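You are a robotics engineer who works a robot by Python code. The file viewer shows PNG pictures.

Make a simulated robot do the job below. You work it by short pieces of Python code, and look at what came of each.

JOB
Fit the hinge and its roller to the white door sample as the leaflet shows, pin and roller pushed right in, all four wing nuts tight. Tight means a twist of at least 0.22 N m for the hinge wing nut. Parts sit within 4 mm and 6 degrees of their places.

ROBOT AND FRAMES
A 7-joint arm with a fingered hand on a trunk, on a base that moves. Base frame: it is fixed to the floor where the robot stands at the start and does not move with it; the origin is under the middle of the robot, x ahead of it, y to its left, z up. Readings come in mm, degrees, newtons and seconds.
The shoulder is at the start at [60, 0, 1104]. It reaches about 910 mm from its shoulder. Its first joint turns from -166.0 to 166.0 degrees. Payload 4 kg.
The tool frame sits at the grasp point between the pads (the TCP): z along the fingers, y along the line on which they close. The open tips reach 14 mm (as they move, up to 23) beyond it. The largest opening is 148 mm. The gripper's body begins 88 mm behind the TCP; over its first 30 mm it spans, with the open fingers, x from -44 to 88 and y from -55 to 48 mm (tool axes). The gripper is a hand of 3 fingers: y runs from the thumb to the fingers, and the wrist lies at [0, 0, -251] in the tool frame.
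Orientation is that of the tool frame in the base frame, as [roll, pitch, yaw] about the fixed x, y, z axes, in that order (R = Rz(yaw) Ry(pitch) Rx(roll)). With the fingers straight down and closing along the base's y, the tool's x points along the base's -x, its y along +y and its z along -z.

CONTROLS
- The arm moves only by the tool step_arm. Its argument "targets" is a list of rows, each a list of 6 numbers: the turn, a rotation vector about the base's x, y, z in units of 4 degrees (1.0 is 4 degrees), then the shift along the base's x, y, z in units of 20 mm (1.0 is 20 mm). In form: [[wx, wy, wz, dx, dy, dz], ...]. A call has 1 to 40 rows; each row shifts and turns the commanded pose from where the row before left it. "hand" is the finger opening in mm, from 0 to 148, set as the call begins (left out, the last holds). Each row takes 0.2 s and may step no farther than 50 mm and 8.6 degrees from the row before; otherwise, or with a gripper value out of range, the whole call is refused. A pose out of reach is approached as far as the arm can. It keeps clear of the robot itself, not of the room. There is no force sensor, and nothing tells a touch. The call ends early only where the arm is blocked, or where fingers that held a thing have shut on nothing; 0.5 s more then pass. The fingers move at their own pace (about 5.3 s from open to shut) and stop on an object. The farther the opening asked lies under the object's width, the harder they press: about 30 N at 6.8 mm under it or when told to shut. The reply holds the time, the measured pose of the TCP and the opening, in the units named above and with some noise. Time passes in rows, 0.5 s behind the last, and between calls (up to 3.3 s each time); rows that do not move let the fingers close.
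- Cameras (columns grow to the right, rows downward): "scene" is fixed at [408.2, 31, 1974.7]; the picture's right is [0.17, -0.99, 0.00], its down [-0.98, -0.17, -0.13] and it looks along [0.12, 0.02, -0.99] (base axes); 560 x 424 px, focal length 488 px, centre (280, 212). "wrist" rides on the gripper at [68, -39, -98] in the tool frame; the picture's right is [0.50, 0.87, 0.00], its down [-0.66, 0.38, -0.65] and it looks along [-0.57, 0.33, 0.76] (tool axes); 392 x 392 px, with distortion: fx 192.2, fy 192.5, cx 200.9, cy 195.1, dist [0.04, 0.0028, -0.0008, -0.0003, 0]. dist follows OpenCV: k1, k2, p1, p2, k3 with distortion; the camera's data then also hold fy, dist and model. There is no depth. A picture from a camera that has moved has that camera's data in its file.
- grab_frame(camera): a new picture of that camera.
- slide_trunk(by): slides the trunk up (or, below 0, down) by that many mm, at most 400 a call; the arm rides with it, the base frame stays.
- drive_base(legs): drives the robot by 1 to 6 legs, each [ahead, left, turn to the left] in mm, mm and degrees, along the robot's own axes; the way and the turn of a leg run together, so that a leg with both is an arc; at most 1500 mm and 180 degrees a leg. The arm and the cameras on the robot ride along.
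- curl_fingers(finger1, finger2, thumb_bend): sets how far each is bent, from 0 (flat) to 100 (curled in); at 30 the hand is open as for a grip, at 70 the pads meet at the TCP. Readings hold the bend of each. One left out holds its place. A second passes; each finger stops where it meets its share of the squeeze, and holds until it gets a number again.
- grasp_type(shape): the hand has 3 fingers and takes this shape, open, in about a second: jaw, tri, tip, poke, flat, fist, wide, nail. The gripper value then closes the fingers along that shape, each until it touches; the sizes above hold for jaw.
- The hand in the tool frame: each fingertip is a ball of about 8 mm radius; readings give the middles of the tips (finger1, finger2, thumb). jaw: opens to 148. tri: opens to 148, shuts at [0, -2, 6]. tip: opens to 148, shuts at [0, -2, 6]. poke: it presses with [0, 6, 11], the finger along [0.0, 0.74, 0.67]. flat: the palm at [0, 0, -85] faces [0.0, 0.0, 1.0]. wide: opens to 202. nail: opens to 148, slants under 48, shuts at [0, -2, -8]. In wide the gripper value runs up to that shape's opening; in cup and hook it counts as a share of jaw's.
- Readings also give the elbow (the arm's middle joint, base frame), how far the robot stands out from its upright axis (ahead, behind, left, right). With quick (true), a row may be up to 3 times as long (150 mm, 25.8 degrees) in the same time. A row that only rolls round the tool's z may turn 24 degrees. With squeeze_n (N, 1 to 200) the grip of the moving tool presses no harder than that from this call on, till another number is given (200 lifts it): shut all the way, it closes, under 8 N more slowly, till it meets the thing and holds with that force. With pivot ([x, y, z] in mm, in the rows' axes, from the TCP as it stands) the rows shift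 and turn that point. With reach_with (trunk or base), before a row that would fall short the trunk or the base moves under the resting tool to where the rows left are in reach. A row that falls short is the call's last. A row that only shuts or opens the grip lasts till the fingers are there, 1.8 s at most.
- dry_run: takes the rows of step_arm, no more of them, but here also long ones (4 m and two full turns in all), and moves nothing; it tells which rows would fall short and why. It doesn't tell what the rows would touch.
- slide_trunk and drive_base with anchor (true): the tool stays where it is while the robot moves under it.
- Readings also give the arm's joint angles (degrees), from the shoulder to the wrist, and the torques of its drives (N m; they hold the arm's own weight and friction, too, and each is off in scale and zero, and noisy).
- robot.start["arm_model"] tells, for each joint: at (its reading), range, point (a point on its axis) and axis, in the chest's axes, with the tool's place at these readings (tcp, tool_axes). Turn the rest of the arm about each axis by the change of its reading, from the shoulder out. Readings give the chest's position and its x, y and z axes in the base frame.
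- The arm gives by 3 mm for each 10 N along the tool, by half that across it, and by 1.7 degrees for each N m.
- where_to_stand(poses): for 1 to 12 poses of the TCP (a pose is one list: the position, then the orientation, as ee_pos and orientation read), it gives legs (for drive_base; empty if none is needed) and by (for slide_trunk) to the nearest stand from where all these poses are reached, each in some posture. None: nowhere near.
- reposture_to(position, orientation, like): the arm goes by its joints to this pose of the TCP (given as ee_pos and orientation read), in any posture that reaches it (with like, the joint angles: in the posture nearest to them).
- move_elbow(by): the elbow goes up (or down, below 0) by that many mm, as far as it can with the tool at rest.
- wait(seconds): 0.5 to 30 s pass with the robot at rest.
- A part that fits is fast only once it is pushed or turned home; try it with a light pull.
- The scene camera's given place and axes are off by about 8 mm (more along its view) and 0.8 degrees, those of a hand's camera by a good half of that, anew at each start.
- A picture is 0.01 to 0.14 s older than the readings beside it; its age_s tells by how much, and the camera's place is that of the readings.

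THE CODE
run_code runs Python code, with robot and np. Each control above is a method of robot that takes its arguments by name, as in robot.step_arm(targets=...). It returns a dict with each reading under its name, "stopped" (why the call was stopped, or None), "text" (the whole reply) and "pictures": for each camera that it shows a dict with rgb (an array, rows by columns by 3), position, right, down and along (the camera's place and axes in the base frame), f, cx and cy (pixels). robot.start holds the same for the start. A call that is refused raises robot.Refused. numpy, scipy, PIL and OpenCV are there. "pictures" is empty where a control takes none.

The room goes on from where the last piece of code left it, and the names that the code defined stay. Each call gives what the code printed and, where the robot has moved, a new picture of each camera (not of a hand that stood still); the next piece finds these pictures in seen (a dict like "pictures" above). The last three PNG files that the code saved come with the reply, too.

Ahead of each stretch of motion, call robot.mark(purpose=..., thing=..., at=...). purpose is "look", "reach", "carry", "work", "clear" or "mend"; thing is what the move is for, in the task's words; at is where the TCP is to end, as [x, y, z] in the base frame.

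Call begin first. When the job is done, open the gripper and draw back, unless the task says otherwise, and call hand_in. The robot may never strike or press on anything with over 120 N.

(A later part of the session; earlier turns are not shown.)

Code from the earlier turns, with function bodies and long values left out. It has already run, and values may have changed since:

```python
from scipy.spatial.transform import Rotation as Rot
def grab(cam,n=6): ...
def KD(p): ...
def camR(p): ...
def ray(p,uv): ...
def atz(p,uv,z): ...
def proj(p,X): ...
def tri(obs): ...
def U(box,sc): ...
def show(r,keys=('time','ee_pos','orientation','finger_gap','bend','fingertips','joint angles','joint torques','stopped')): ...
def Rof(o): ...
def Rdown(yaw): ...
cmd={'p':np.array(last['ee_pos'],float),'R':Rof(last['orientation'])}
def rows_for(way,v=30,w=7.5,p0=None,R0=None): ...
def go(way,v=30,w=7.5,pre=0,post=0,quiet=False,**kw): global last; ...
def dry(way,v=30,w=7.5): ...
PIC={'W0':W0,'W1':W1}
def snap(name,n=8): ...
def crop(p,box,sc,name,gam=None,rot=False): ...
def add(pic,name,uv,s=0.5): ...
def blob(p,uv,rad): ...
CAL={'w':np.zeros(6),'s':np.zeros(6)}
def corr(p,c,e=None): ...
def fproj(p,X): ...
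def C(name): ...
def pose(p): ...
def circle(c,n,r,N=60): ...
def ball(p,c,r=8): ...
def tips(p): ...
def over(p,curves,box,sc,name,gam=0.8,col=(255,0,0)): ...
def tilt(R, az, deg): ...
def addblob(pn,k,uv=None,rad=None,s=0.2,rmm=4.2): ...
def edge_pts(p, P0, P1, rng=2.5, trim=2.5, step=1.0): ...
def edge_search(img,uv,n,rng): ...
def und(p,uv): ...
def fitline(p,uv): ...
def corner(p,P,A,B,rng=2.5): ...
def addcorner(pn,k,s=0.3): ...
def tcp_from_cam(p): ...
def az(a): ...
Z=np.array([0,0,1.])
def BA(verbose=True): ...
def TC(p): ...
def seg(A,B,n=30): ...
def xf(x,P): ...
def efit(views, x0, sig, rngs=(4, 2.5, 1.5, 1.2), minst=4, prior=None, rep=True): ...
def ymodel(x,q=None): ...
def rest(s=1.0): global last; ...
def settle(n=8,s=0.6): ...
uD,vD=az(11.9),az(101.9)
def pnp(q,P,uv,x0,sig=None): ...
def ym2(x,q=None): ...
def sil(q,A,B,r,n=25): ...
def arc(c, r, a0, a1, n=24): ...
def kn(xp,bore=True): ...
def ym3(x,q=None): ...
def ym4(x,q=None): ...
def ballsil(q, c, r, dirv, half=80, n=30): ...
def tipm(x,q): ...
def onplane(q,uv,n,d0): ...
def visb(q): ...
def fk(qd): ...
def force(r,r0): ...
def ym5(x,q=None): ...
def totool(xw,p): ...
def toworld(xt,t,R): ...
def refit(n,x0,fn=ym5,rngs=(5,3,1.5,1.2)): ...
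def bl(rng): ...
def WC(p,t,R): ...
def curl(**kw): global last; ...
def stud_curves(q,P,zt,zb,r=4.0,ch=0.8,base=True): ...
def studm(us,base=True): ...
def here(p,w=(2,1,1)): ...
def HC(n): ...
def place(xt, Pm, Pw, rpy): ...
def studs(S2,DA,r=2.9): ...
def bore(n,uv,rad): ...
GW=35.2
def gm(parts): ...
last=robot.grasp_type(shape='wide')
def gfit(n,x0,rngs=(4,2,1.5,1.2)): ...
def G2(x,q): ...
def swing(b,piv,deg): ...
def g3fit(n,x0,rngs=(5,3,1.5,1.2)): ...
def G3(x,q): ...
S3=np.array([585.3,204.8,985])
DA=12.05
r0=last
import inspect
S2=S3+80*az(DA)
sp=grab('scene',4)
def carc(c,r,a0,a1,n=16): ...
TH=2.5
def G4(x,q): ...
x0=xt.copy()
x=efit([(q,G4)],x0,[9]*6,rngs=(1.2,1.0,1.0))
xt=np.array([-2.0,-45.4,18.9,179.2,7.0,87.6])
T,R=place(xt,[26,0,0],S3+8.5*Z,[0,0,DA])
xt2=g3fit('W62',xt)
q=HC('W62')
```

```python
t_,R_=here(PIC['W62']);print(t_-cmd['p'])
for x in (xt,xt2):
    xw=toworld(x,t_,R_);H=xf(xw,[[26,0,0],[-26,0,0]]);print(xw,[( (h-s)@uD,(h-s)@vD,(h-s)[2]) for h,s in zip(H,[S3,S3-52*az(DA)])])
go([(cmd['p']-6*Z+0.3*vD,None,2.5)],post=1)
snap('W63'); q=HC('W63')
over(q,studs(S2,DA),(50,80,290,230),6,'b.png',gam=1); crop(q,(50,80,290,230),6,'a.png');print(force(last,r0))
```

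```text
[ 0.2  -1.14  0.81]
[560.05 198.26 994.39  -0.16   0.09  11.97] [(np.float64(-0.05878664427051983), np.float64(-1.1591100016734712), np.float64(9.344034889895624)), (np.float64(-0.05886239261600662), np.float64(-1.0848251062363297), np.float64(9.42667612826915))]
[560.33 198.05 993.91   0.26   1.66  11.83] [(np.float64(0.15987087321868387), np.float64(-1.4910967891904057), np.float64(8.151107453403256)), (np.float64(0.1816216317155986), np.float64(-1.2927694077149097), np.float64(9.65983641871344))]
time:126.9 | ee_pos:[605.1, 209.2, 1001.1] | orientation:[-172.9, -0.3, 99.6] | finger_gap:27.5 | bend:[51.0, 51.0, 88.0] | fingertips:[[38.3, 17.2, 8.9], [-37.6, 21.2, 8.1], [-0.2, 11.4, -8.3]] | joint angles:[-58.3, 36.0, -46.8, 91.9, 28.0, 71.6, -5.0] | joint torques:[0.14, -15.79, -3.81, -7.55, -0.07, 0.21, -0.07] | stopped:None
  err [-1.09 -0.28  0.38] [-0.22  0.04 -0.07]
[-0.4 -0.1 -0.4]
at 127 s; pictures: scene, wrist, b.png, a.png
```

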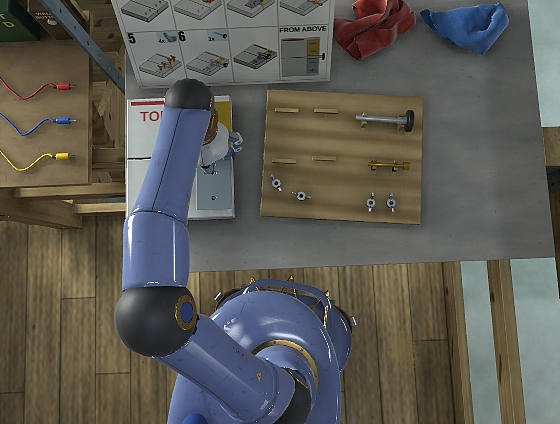

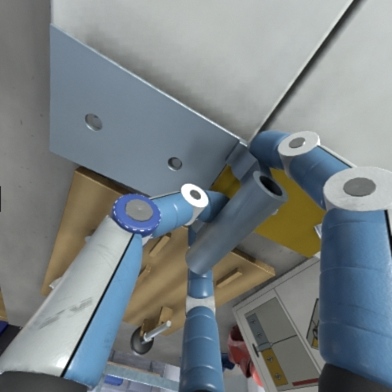

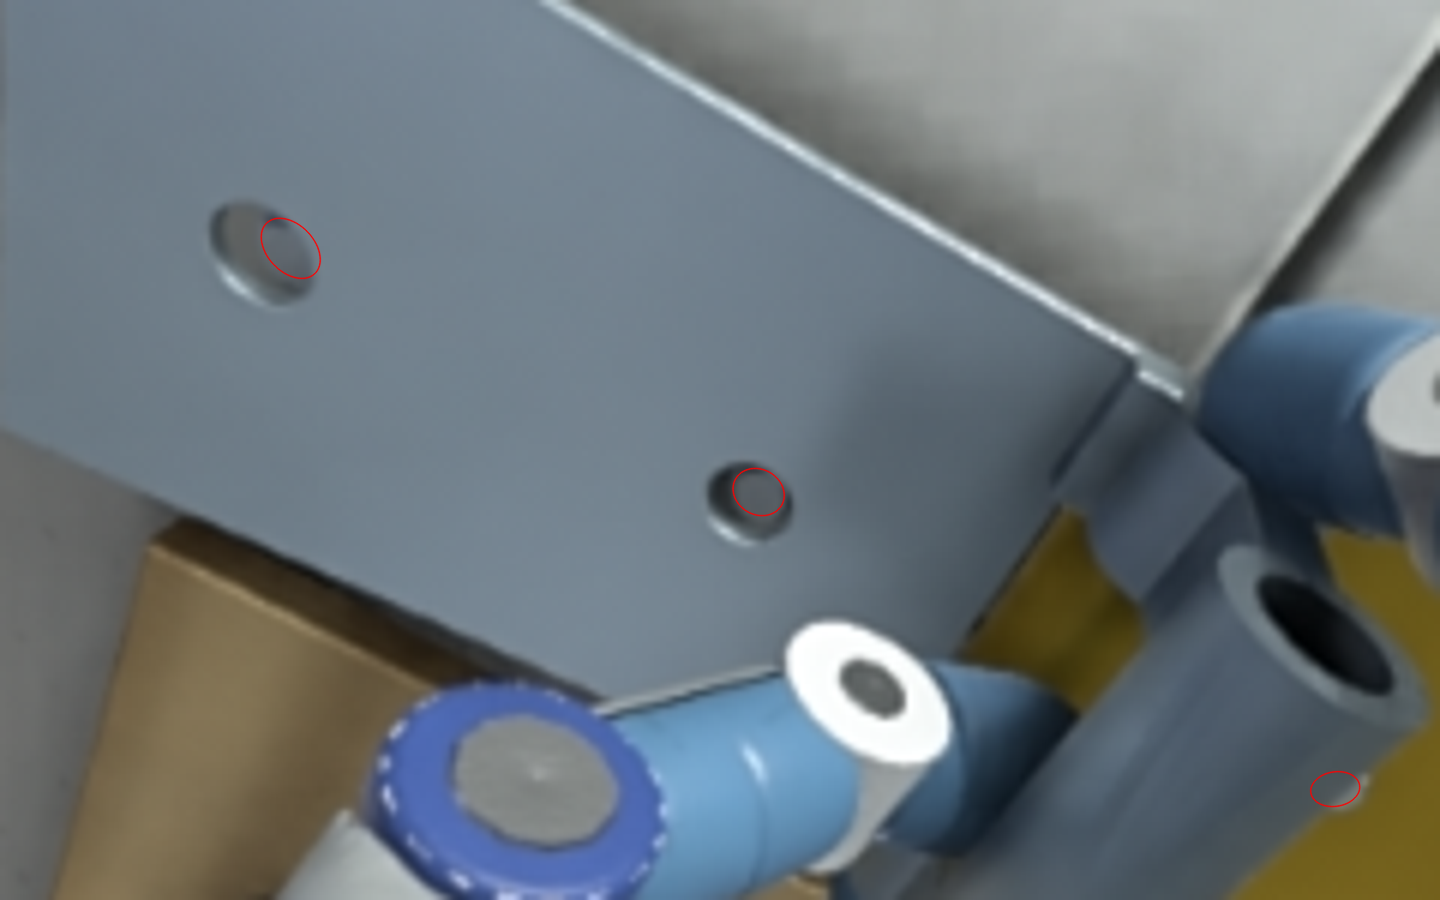

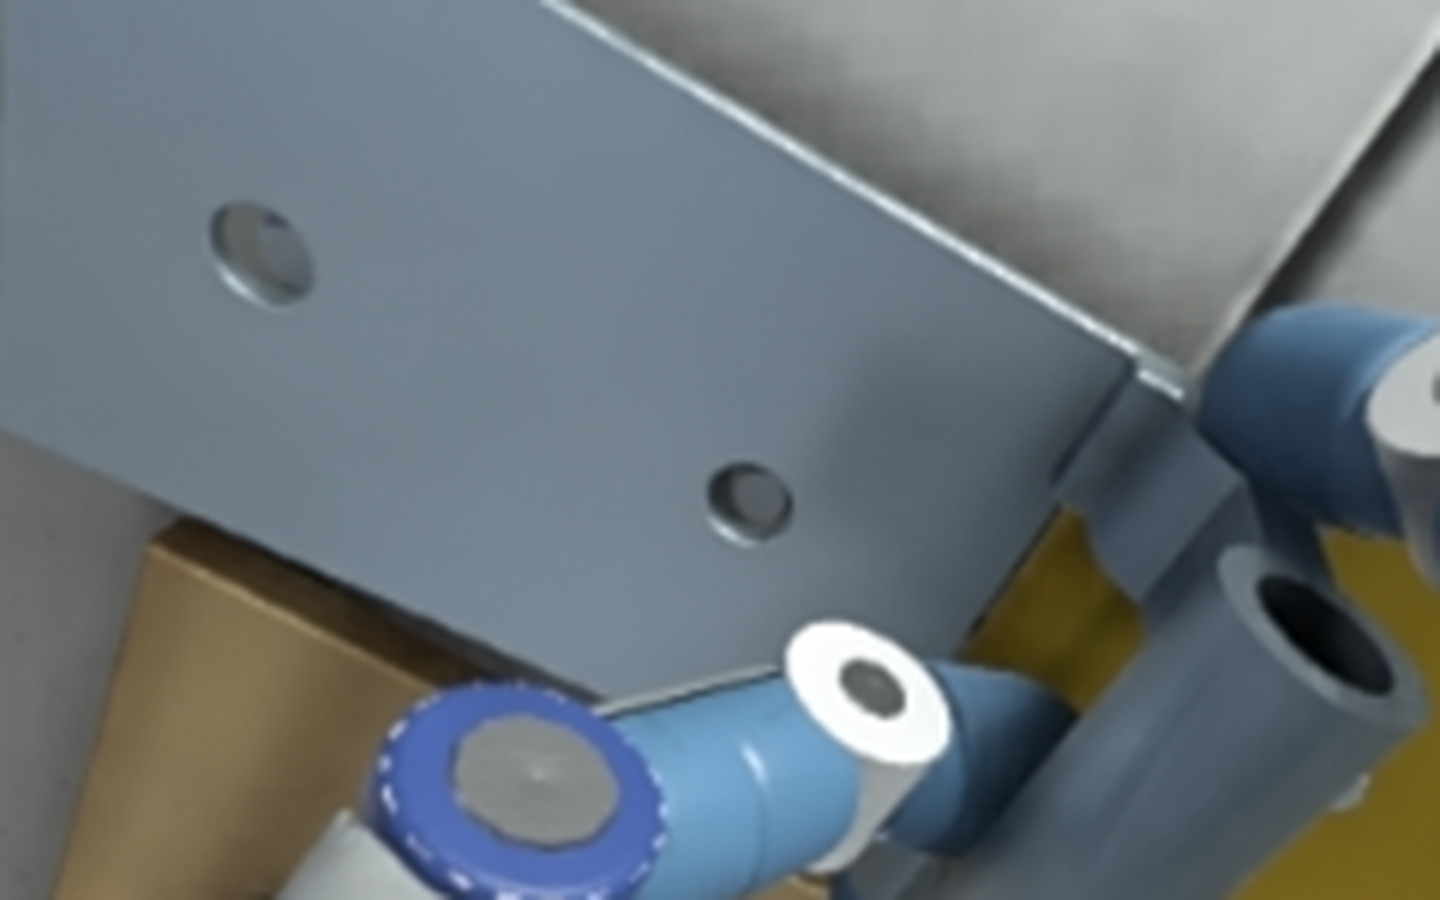

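```python
go([(cmd['p']-9*Z+0.2*vD,None,2.3)],post=1)
snap('W64'); q=HC('W64')
over(q,studs(S2,DA),(30,10,330,270),5,'b.png',gam=1);print(force(last,r0))
```

```text
time:128.3 | ee_pos:[606.4, 208.1, 992.3] | orientation:[-172.9, -0.3, 99.6] | finger_gap:27.5 | bend:[51.0, 51.0, 89.0] | fingertips:[[38.3, 17.2, 8.9], [-37.6, 21.2, 8.1], [-0.2, 11.4, -8.3]] | joint angles:[-57.8, 36.8, -46.2, 92.4, 28.5, 70.5, -5.5] | joint torques:[0.73, -14.98, -3.63, -8.03, 0.05, 0.22, -0.1] | stopped:None
  err [ 0.25 -1.57  0.58] [-0.22  0.04 -0.07]
[-0.4 -0.5 -0.2]
at 128 s; pictures: scene, wrist, b.png
```

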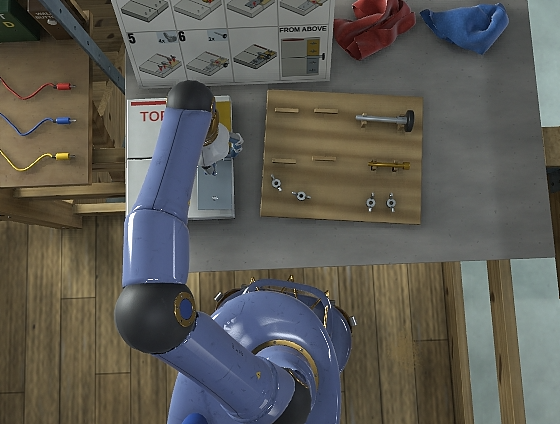

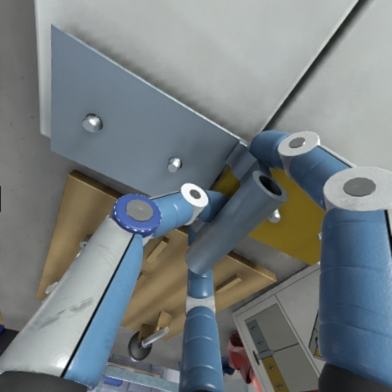

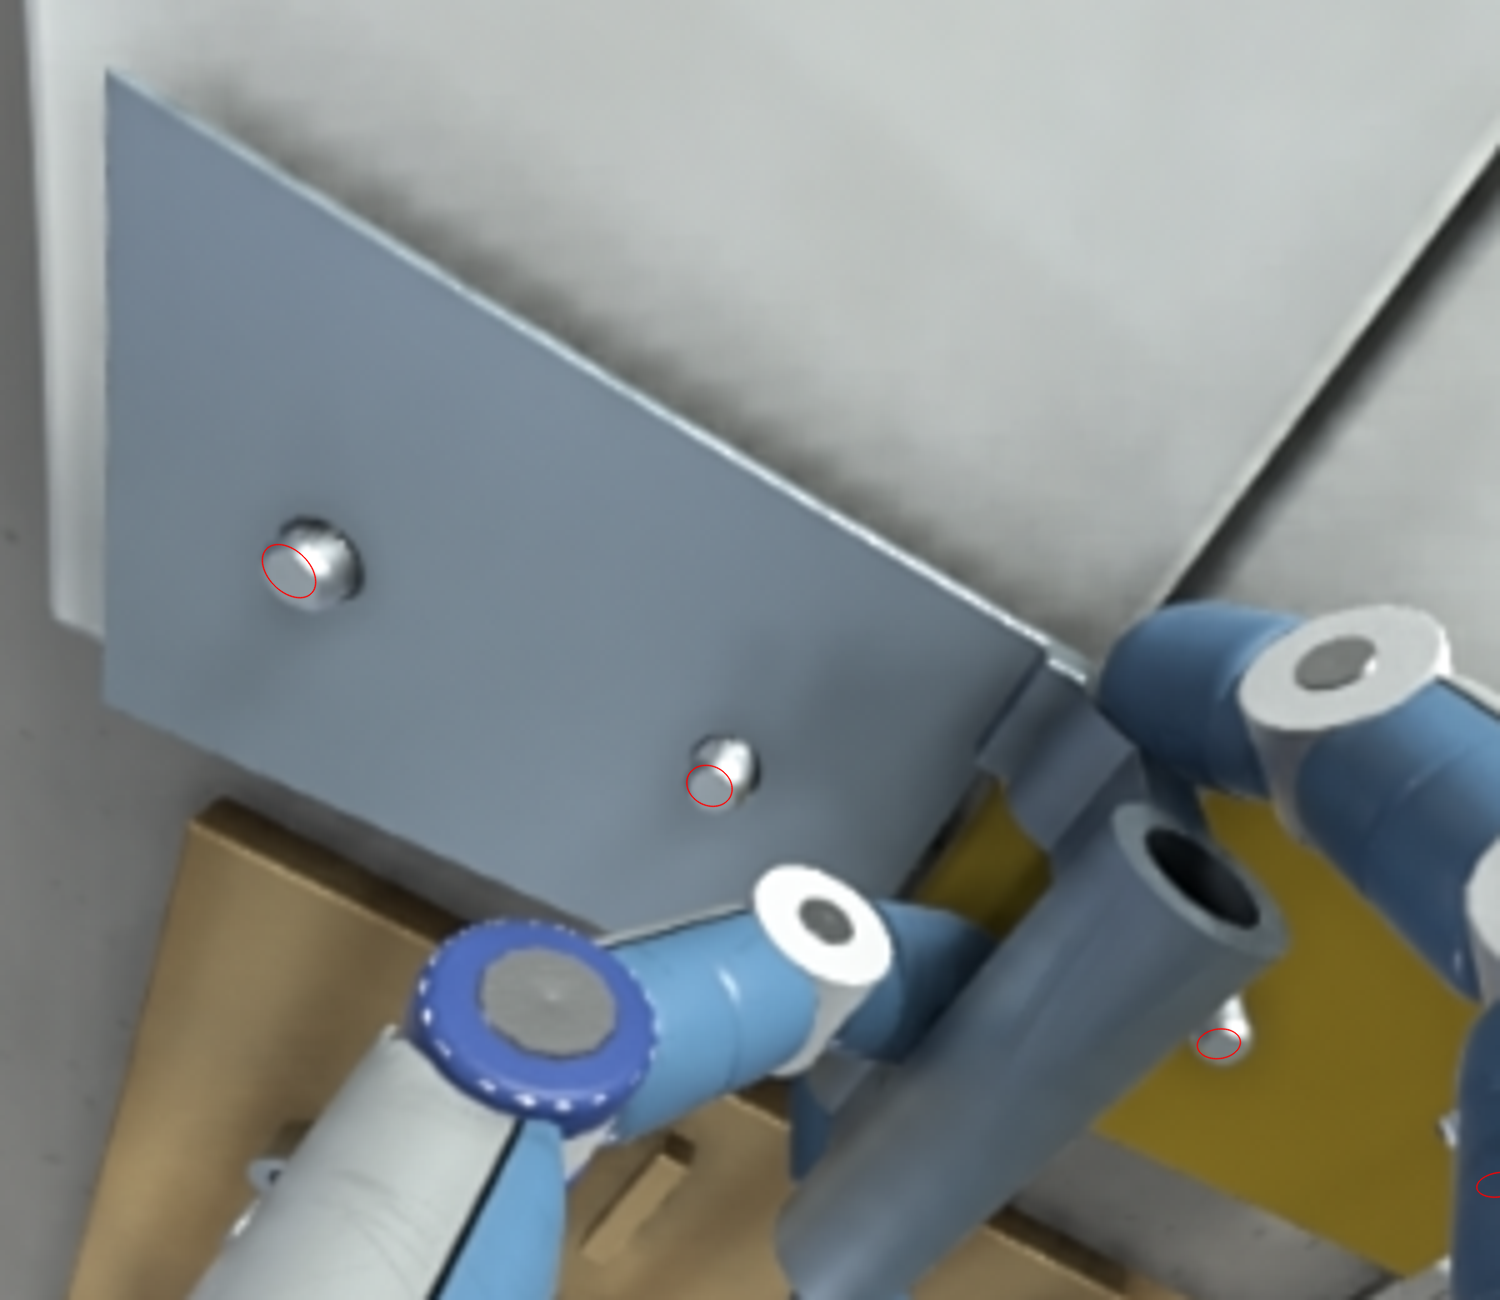

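```python
go([(cmd['p']-6*Z,None,2.1)],post=0); print(force(last,r0)); snap('W65')
robot.mark(purpose='clear',thing='grey hinge leaf',at=list(map(float,cmd['p']+60*Z)))
curl(finger1=44,finger2=44,thumb_bend=56)
snap('W66'); q=HC('W66')
xG=efit([(q,G3)],np.r_[S3[:2]-26*az(DA)[:2],971,0,0,DA],[9]*6,rngs=(3,1.5,1.2))
over(q,studs(S2,DA)+G3(xG,q),(30,10,330,270),5,'b.png',gam=1);print(force(last,r0))
```

```text
time:129.3 | ee_pos:[606.1, 207.1, 987.0] | orientation:[-172.9, -0.3, 99.7] | finger_gap:27.5 | bend:[51.0, 51.0, 84.0] | fingertips:[[38.3, 17.2, 8.9], [-38.1, 18.8, 8.1], [-0.2, 8.6, -7.2]] | joint angles:[-57.6, 37.1, -45.9, 92.9, 28.8, 69.7, -5.7] | joint torques:[0.55, -14.19, -3.29, -7.12, -0.03, 0.29, -0.06] | stopped:None
  err [-0.05 -2.57  1.28] [-0.22  0.04  0.03]
[ 0.1 -0.1  2.1]
time:130.6 | ee_pos:[613.2, 208.2, 988.2] | orientation:[-173.2, -0.4, 99.5] | finger_gap:56.7 | bend:[44.0, 44.0, 56.0] | fingertips:[[49.3, 26.9, 6.9], [-49.1, 27.2, 6.8], [-0.1, -25.0, -0.3]] | joint angles:[-57.1, 37.6, -45.8, 91.8, 28.9, 70.0, -5.7] | joint torques:[-1.03, -11.29, 0.08, 1.84, -0.53, 3.39, -0.1] | stopped:None
fit [559.3  196.85 969.48  -1.26  -0.71  11.84] sd [0.08 0.07 0.18 0.12 0.33 0.11] px [(np.float64(0.33), 136, 189)]
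[13.8  3.1 12.6]
at 131 s; pictures: scene, wrist, b.png
```

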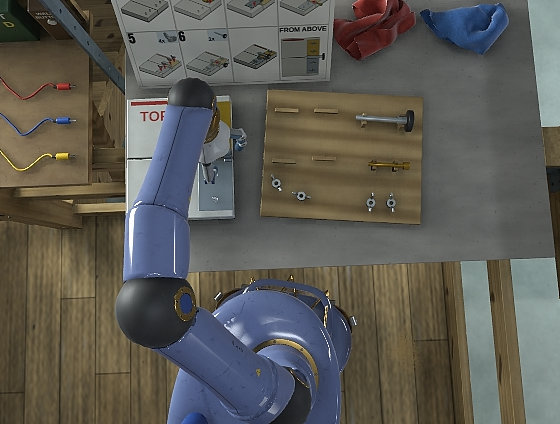

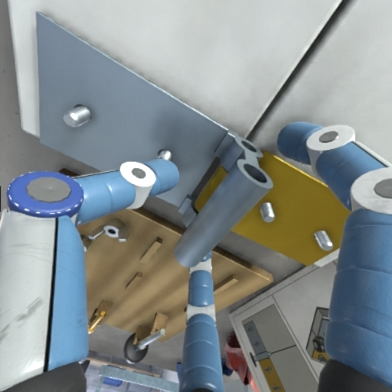

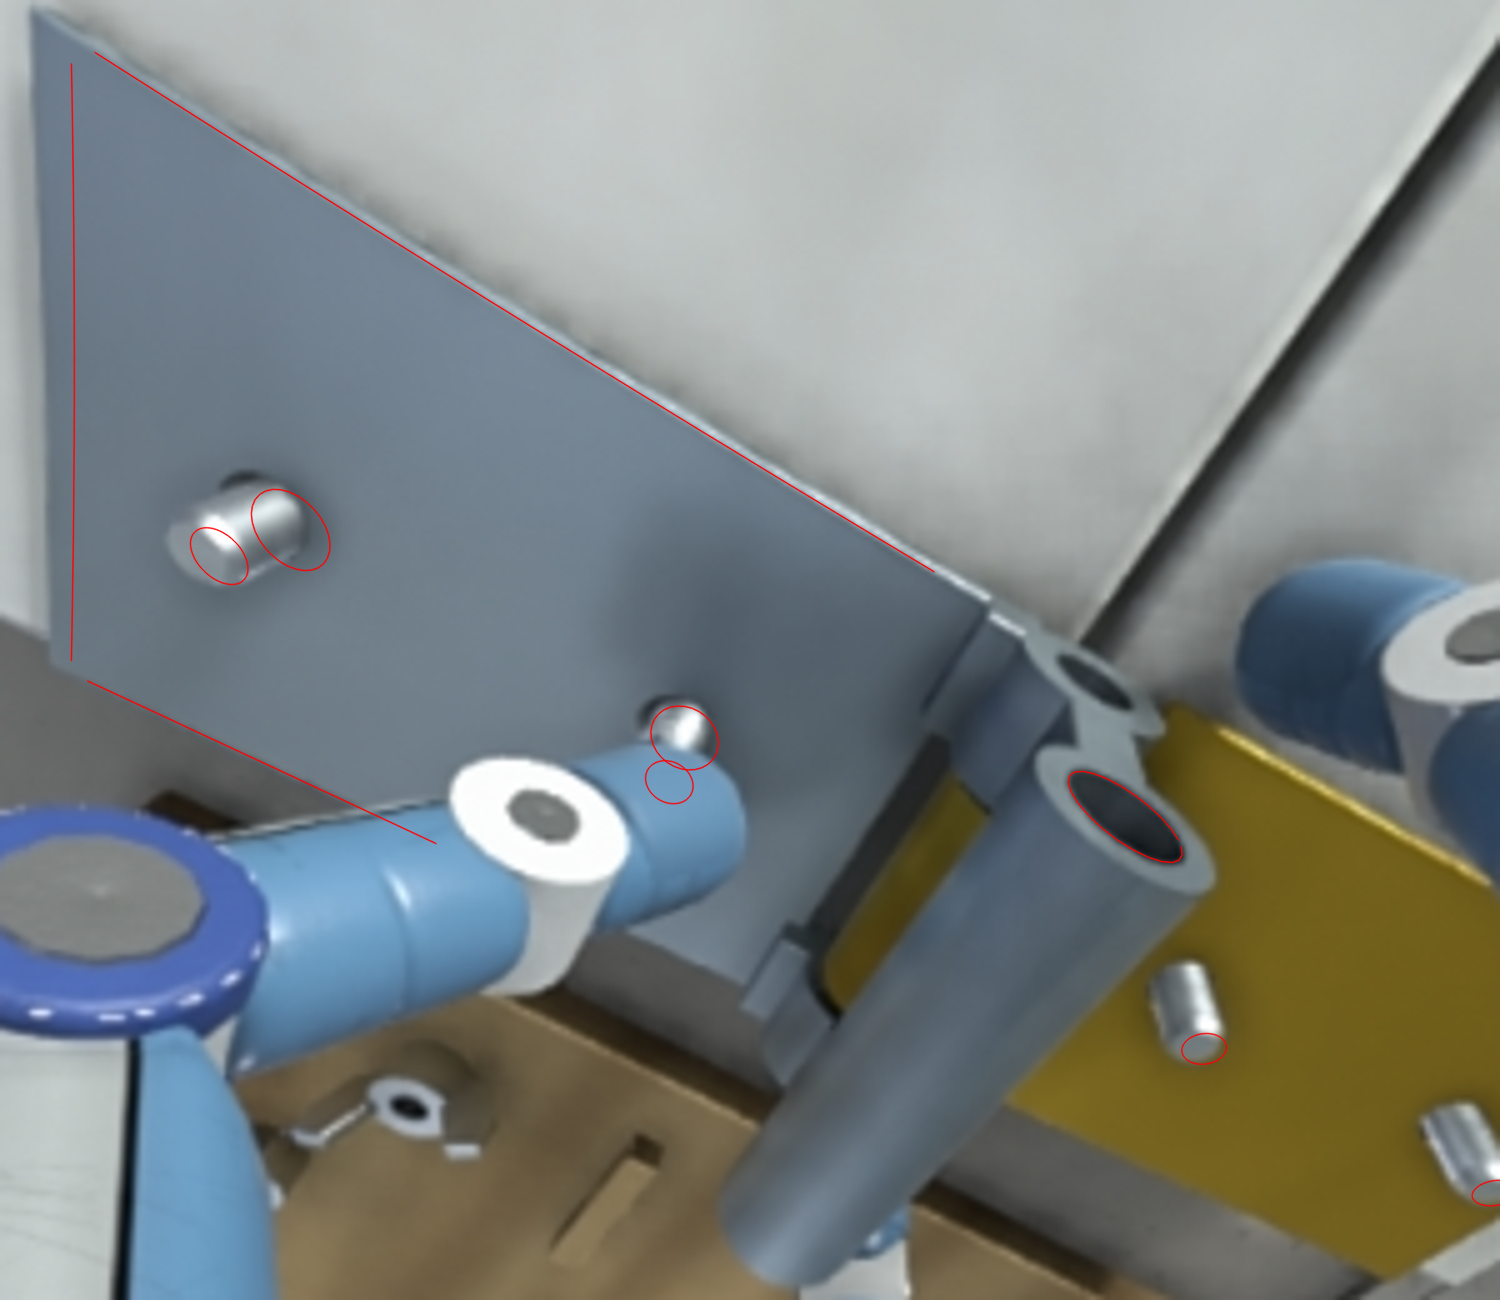

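```python
p0=cmd['p'].copy()
go([(p0+5*uD+12*Z,None,7),(p0+5*uD+62*Z,None,17)])
print(force(last,r0))
snap('W67'); q=HC('W67')
xG=efit([(q,G3)],np.r_[S3[:2]-26*az(DA)[:2],971,0,0,DA],[9]*6,rngs=(3,1.5,1.2))
over(q,studs(S2,DA)+G3(xG,q),(60,10,330,230),5,'b.png',gam=1)
sp=grab('scene',8); crop(sp,(345,95,435,225),10,'a.png')
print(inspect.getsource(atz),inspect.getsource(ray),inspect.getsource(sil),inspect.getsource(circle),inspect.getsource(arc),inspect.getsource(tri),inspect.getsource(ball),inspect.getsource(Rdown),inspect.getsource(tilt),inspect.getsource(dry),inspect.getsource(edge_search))
```

```text
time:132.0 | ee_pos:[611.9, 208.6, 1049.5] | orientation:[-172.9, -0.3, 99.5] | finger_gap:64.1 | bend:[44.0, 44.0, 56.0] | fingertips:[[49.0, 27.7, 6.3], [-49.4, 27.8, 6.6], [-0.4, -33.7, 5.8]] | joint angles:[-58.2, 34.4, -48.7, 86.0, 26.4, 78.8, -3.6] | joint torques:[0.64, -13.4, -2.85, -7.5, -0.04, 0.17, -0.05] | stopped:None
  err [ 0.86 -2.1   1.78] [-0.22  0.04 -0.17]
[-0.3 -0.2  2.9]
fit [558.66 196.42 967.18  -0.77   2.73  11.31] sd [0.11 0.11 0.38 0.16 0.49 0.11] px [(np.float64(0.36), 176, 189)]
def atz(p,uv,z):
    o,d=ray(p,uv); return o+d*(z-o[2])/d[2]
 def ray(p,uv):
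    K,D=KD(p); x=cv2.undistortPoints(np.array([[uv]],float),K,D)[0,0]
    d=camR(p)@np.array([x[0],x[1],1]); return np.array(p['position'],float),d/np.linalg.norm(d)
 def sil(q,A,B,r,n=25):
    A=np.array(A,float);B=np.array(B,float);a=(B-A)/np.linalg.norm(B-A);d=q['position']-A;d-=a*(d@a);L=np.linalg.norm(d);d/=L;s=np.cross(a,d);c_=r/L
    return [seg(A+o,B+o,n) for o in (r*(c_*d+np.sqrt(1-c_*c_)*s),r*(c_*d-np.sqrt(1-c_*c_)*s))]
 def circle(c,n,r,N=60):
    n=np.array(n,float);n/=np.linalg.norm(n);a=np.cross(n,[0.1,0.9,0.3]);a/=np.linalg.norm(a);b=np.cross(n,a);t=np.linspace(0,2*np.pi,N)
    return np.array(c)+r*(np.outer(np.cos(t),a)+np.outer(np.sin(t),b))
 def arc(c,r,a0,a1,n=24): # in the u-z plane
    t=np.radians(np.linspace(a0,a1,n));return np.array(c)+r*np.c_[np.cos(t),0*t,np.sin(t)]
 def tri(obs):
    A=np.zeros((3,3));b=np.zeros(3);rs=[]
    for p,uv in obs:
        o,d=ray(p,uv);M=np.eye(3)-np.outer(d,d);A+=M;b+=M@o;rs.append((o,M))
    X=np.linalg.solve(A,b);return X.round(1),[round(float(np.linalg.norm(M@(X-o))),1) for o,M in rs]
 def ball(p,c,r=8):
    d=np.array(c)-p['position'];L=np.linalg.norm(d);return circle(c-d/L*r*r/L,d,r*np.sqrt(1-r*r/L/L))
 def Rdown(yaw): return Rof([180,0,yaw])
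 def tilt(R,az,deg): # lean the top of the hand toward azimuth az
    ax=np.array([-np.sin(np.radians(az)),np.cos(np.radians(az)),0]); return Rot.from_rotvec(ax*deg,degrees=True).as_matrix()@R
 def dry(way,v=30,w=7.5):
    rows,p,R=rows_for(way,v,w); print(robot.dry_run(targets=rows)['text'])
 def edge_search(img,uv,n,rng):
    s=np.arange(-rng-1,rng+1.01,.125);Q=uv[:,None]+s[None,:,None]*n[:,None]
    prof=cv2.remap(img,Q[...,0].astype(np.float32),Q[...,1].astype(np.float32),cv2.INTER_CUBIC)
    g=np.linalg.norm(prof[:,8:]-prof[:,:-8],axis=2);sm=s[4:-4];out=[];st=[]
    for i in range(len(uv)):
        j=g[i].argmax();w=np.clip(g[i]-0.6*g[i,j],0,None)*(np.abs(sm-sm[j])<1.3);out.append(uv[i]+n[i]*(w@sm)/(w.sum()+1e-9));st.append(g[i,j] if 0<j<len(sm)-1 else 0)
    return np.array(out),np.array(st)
at 132 s; pictures: scene, wrist, b.png, a.png
```

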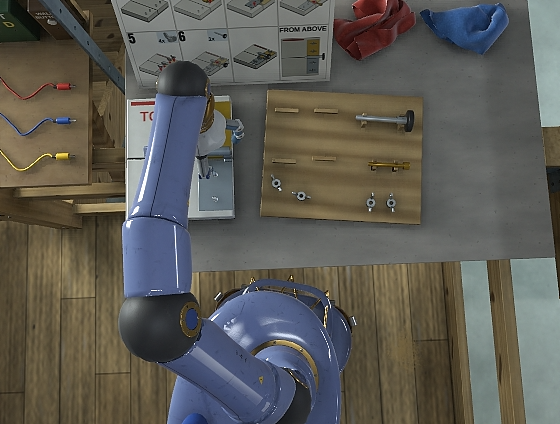

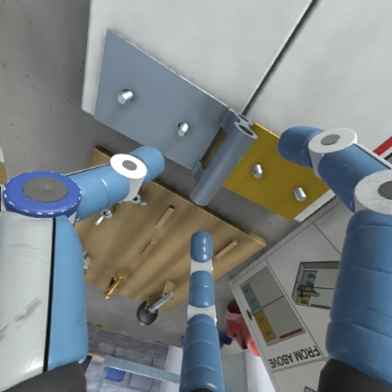

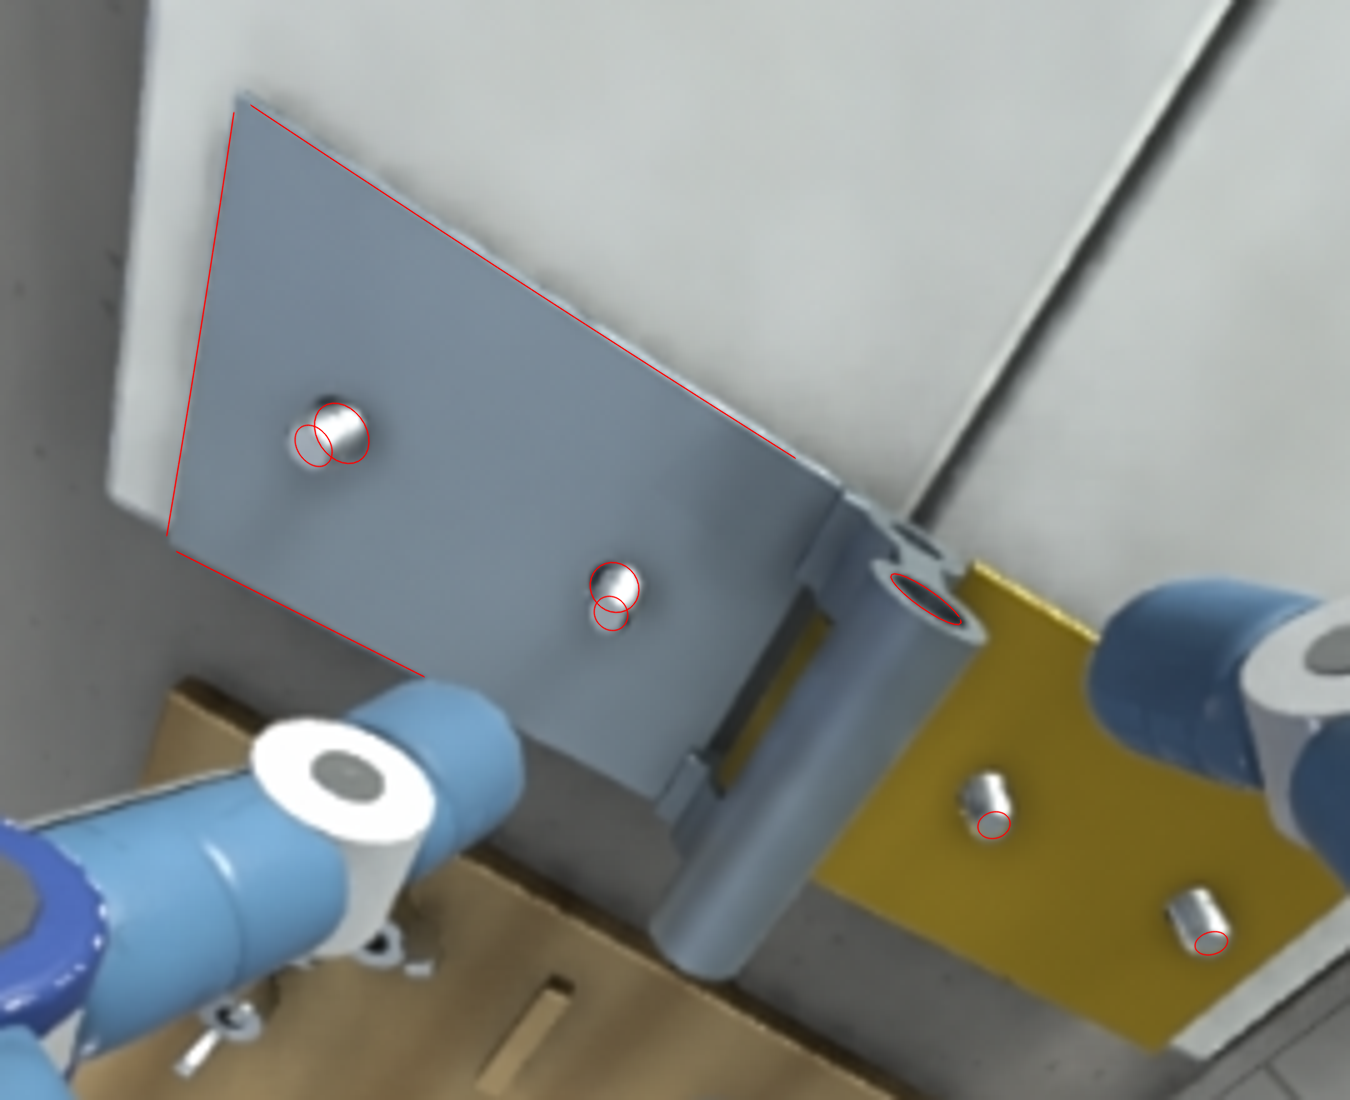

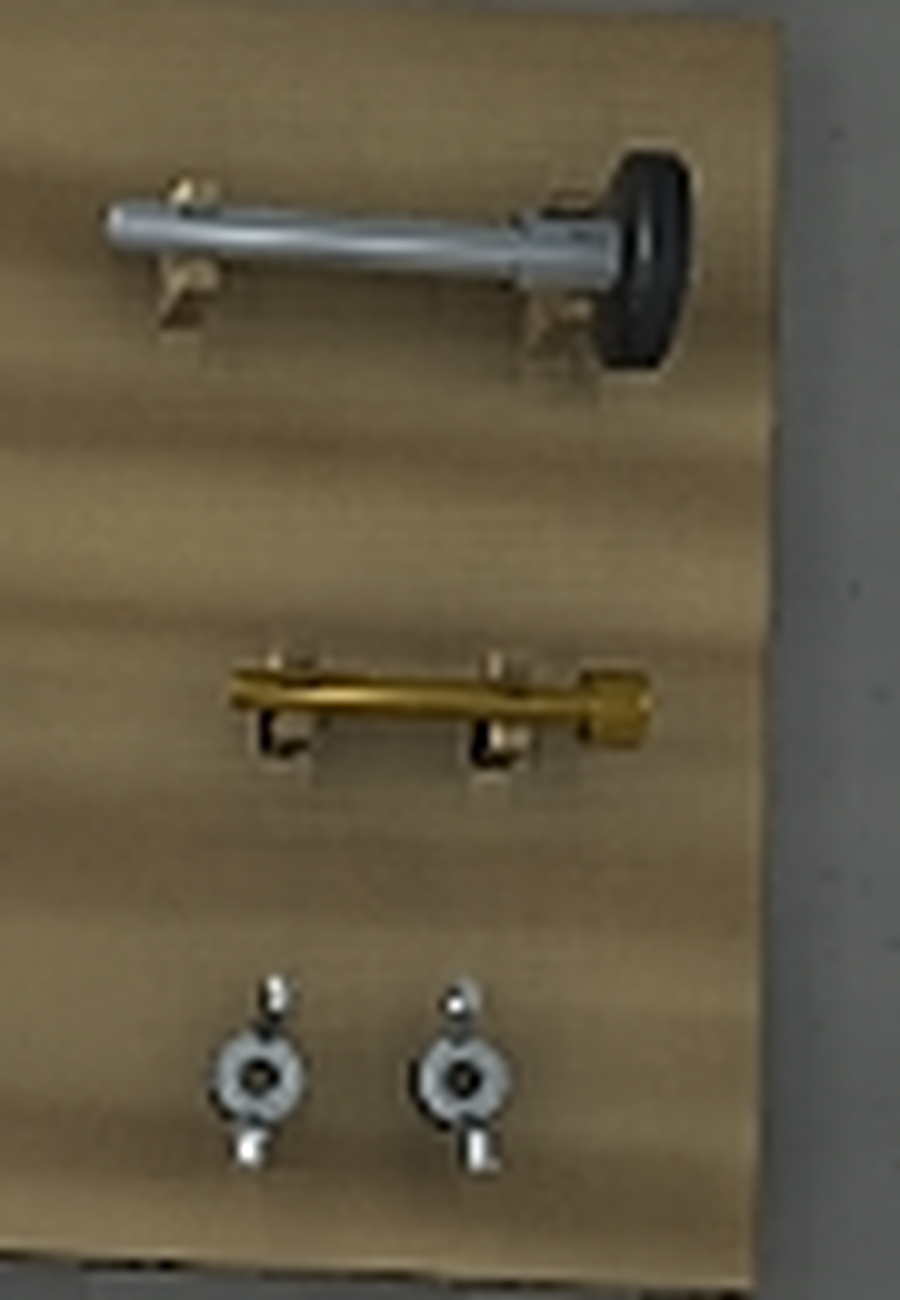

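```python
qs=corr(sp,CAL['s']); u=U((345,95,435,225),10)
ptip=atz(qs,u(232,690),962);pend=atz(qs,u(645,712),962);psh=atz(qs,u(584,708),962)
print(ptip,psh,pend,np.degrees(np.arctan2(*(ptip-pend)[1::-1])),np.linalg.norm(ptip-pend))
print('roller',atz(qs,u(110,226),969),atz(qs,u(522,251),969),atz(qs,u(612,257),969),atz(qs,u(678,262),969))
print('nuts',atz(qs,u(260,1077),952),atz(qs,u(464,1080),952))
aP=az(98)
dry([(cmd['p']+[20,-120,0],Rdown(130)),(psh+[0,0,75],Rdown(188))],v=45,w=8)
```

```text
[ 663.77 -107.32  962.  ] [ 672.77 -180.5   962.  ] [ 674.15 -193.2   962.  ] 96.88927065439697 86.51030828173253
roller [756.25 -65.75 969.  ] [ 765.89 -152.02  969.  ] [ 767.88 -170.85  969.  ] [ 769.21 -184.68  969.  ]
nuts [ 585.43 -127.14  952.  ] [ 592.25 -169.33  952.  ]
every row is in reach
fingertips at the last pose, as now bent (base frame): [[620.0, -161.0, 1032.0], [718.0, -148.0, 1033.0], [677.0, -216.0, 1032.0]]
at 132 s; pictures: scene, wrist
```

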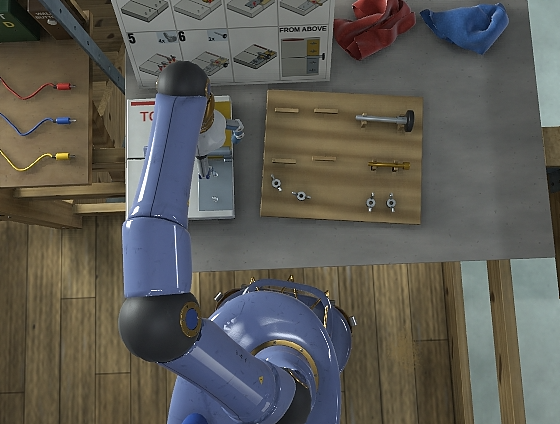

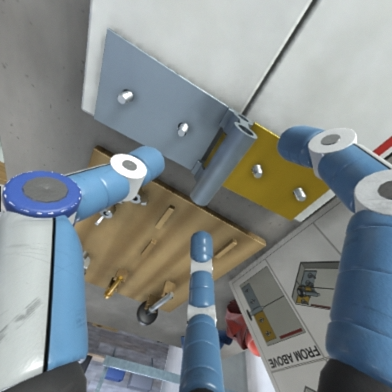

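```python
robot.mark(purpose='reach',thing='hinge pin',at=list(map(float,psh+3*Z)))
go([(cmd['p']+[20,-130,0],Rdown(130)),(psh+[-5,30,70],Rdown(184)),(psh+[0,0,48],Rdown(187))],v=45,w=8,hand=44)
snap('P1'); q=HC('P1'); crop(q,(100,100,320,300),6,'a.png',0.8)
over(q,[ptip,psh,pend],(100,100,320,300),6,'b.png')
```

```text
time:135.0 | ee_pos:[674.6, -182.9, 1010.8] | orientation:[179.9, 0.3, -173.2] | finger_gap:44.4 | bend:[58.0, 58.0, 58.0] | fingertips:[[25.5, 15.0, 6.1], [-26.8, 15.2, 6.2], [0.3, -30.6, 6.5]] | joint angles:[-1.6, 35.1, -33.5, 85.0, 20.7, 65.8, -132.4] | joint torques:[0.01, -15.31, -2.7, -7.6, -0.1, 0.01, -0.05] | stopped:None
  err [ 1.83 -2.4   0.8 ] [ 0.14 -0.29 -0.2 ]
at 135 s; pictures: scene, wrist, a.png, b.png
```

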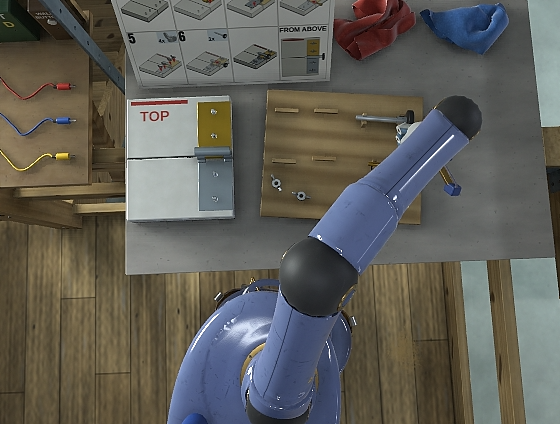

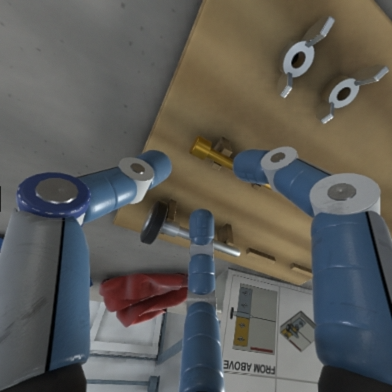

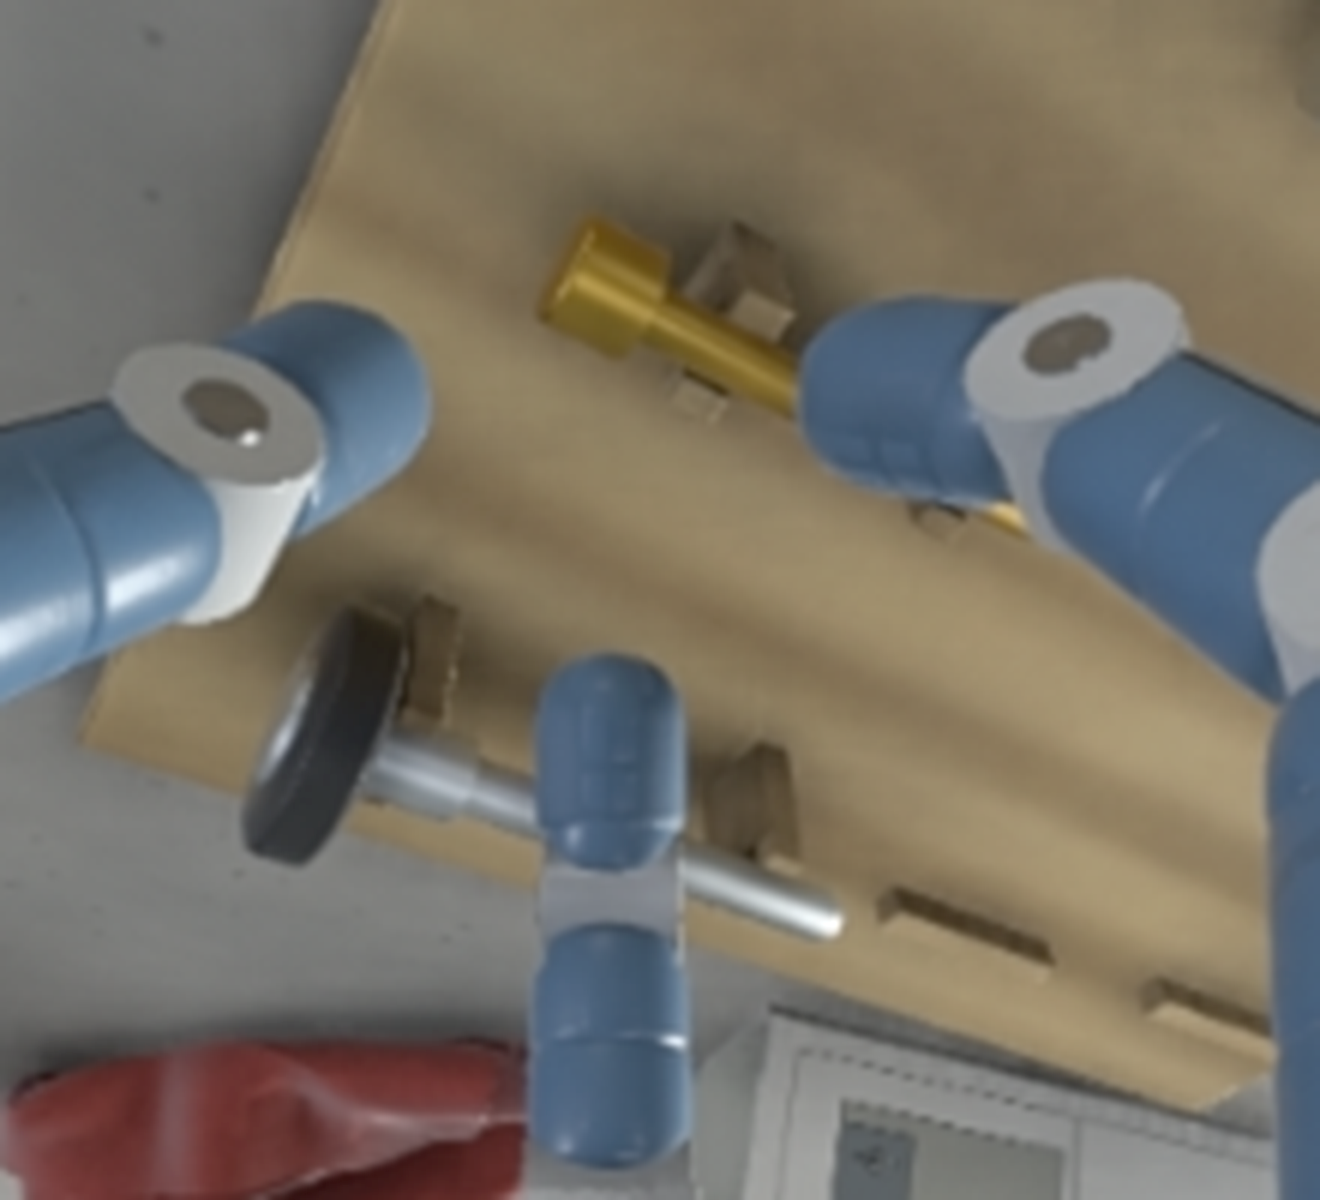

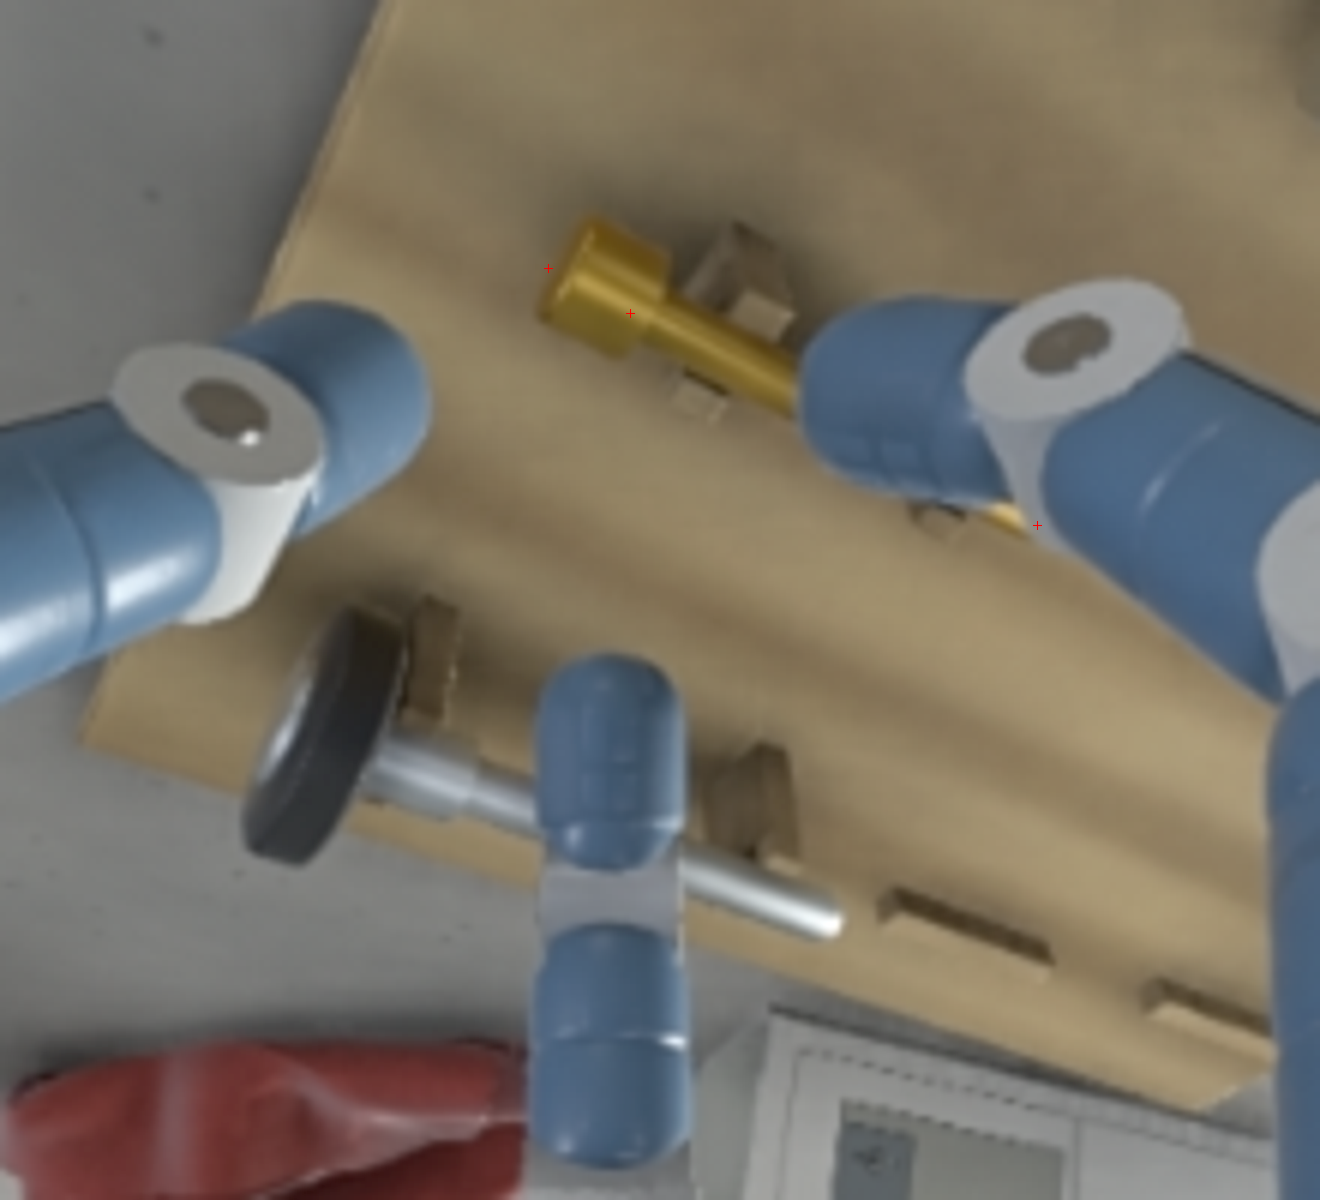

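```python
PIC['S5']=sp
def pax(x): return np.array([np.cos(np.radians(x[4]))*np.cos(np.radians(x[3])),np.cos(np.radians(x[4]))*np.sin(np.radians(x[3])),np.sin(np.radians(x[4]))])
def rim(q,c,a,r,side,half=70,n=16):  # part of a circle about axis a: side=+1 toward the camera
    d=q['position']-c;d=d-a*(d@a);d/=np.linalg.norm(d);s=np.cross(a,d);t=np.radians(np.linspace(-half,half,n));return c+r*(np.outer(np.cos(t),d*side)+np.outer(np.sin(t),s))
def pinW(x,q):
    a=pax(x);c=x[:3];return sil(q,c-a*(x[7]-1.5),c-a*1,x[6],10)+sil(q,c+a*2,c+a*24,x[5],20)+[rim(q,c-a*x[7],a,x[6]-.3,-1,60),rim(q,c,a,x[6],1,75)]
def pinS(x,q):
    a=pax(x);c=x[:3];return sil(q,c-a*(x[7]-2),c-a*2,x[6]+x[8],10)+sil(q,c+a*24,c+a*54,x[5]+x[8],30)+sil(q,c+a*66,c+a*71,x[5]+x[8],6)
q=HC('P1')
xP=efit([(q,pinW),(qs,pinS)],np.r_[psh+[-1,1,0],97,0,4,7,12,0],[3,3,2,1,.3,.5,.5,1,1],rngs=(2,1.5,1.2))
u=U((100,100,320,300),6)
for z in (960,962,964,966):
    a=pax(xP);s=np.cross(Z,a)
    print(z,[(round((p-xP[:3])@a,1),round((p-xP[:3])@s,1)) for p in [atz(q,u(*k),z) for k in [(745,290),(795,314),(729,314),(779,340),(683,378),(728,402),(671,400),(715,422)]]])
print('foot',[(round((p-xP[:3])@a,1),round((p-xP[:3])@s,1)) for p in [atz(q,u(*k),938.9) for k in [(736,224),(778,245)]]])
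over(q,pinW(xP,q),(175,120,255,185),16,'a.png'); crop(q,(265,5,392,135),9,'b.png',0.9)
sp2=grab('scene',8);PIC['S6']=sp2; crop(sp2,(180,90,260,225),9,'c.png')
```

```text
fit [ 667.13 -183.96  973.69   93.44    0.07    2.8     7.05    8.6    -2.64] sd [0.75 0.64 1.81 0.44 0.31 0.1  0.15 0.26 0.24] px [(np.float64(0.43), 85, 92), (np.float64(0.31), 84, 92)]
960 [(np.float64(14.7), np.float64(4.7)), (np.float64(22.6), np.float64(5.6)), (np.float64(15.1), np.float64(0.6)), (np.float64(23.3), np.float64(1.3)), (np.float64(15.7), np.float64(-11.1)), (np.float64(23.6), np.float64(-10.7)), (np.float64(16.4), np.float64(-15.1)), (np.float64(24.1), np.float64(-14.6))]
962 [(np.float64(13.9), np.float64(5.4)), (np.float64(21.8), np.float64(6.3)), (np.float64(14.3), np.float64(1.4)), (np.float64(22.5), np.float64(2.0)), (np.float64(14.9), np.float64(-10.2)), (np.float64(22.7), np.float64(-9.8)), (np.float64(15.6), np.float64(-14.1)), (np.float64(23.2), np.float64(-13.6))]
964 [(np.float64(13.1), np.float64(6.1)), (np.float64(20.9), np.float64(7.0)), (np.float64(13.5), np.float64(2.2)), (np.float64(21.6), np.float64(2.8)), (np.float64(14.2), np.float64(-9.2)), (np.float64(21.8), np.float64(-8.9)), (np.float64(14.8), np.float64(-13.1)), (np.float64(22.3), np.float64(-12.6))]
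966 [(np.float64(12.4), np.float64(6.8)), (np.float64(20.0), np.float64(7.8)), (np.float64(12.7), np.float64(3.0)), (np.float64(20.7), np.float64(3.6)), (np.float64(13.4), np.float64(-8.3)), (np.float64(20.9), np.float64(-7.9)), (np.float64(14.0), np.float64(-12.1)), (np.float64(21.4), np.float64(-11.6))]
foot [(np.float64(15.1), np.float64(4.7)), (np.float64(22.4), np.float64(5.6))]
at 135 s; pictures: a.png, b.png, c.png
```

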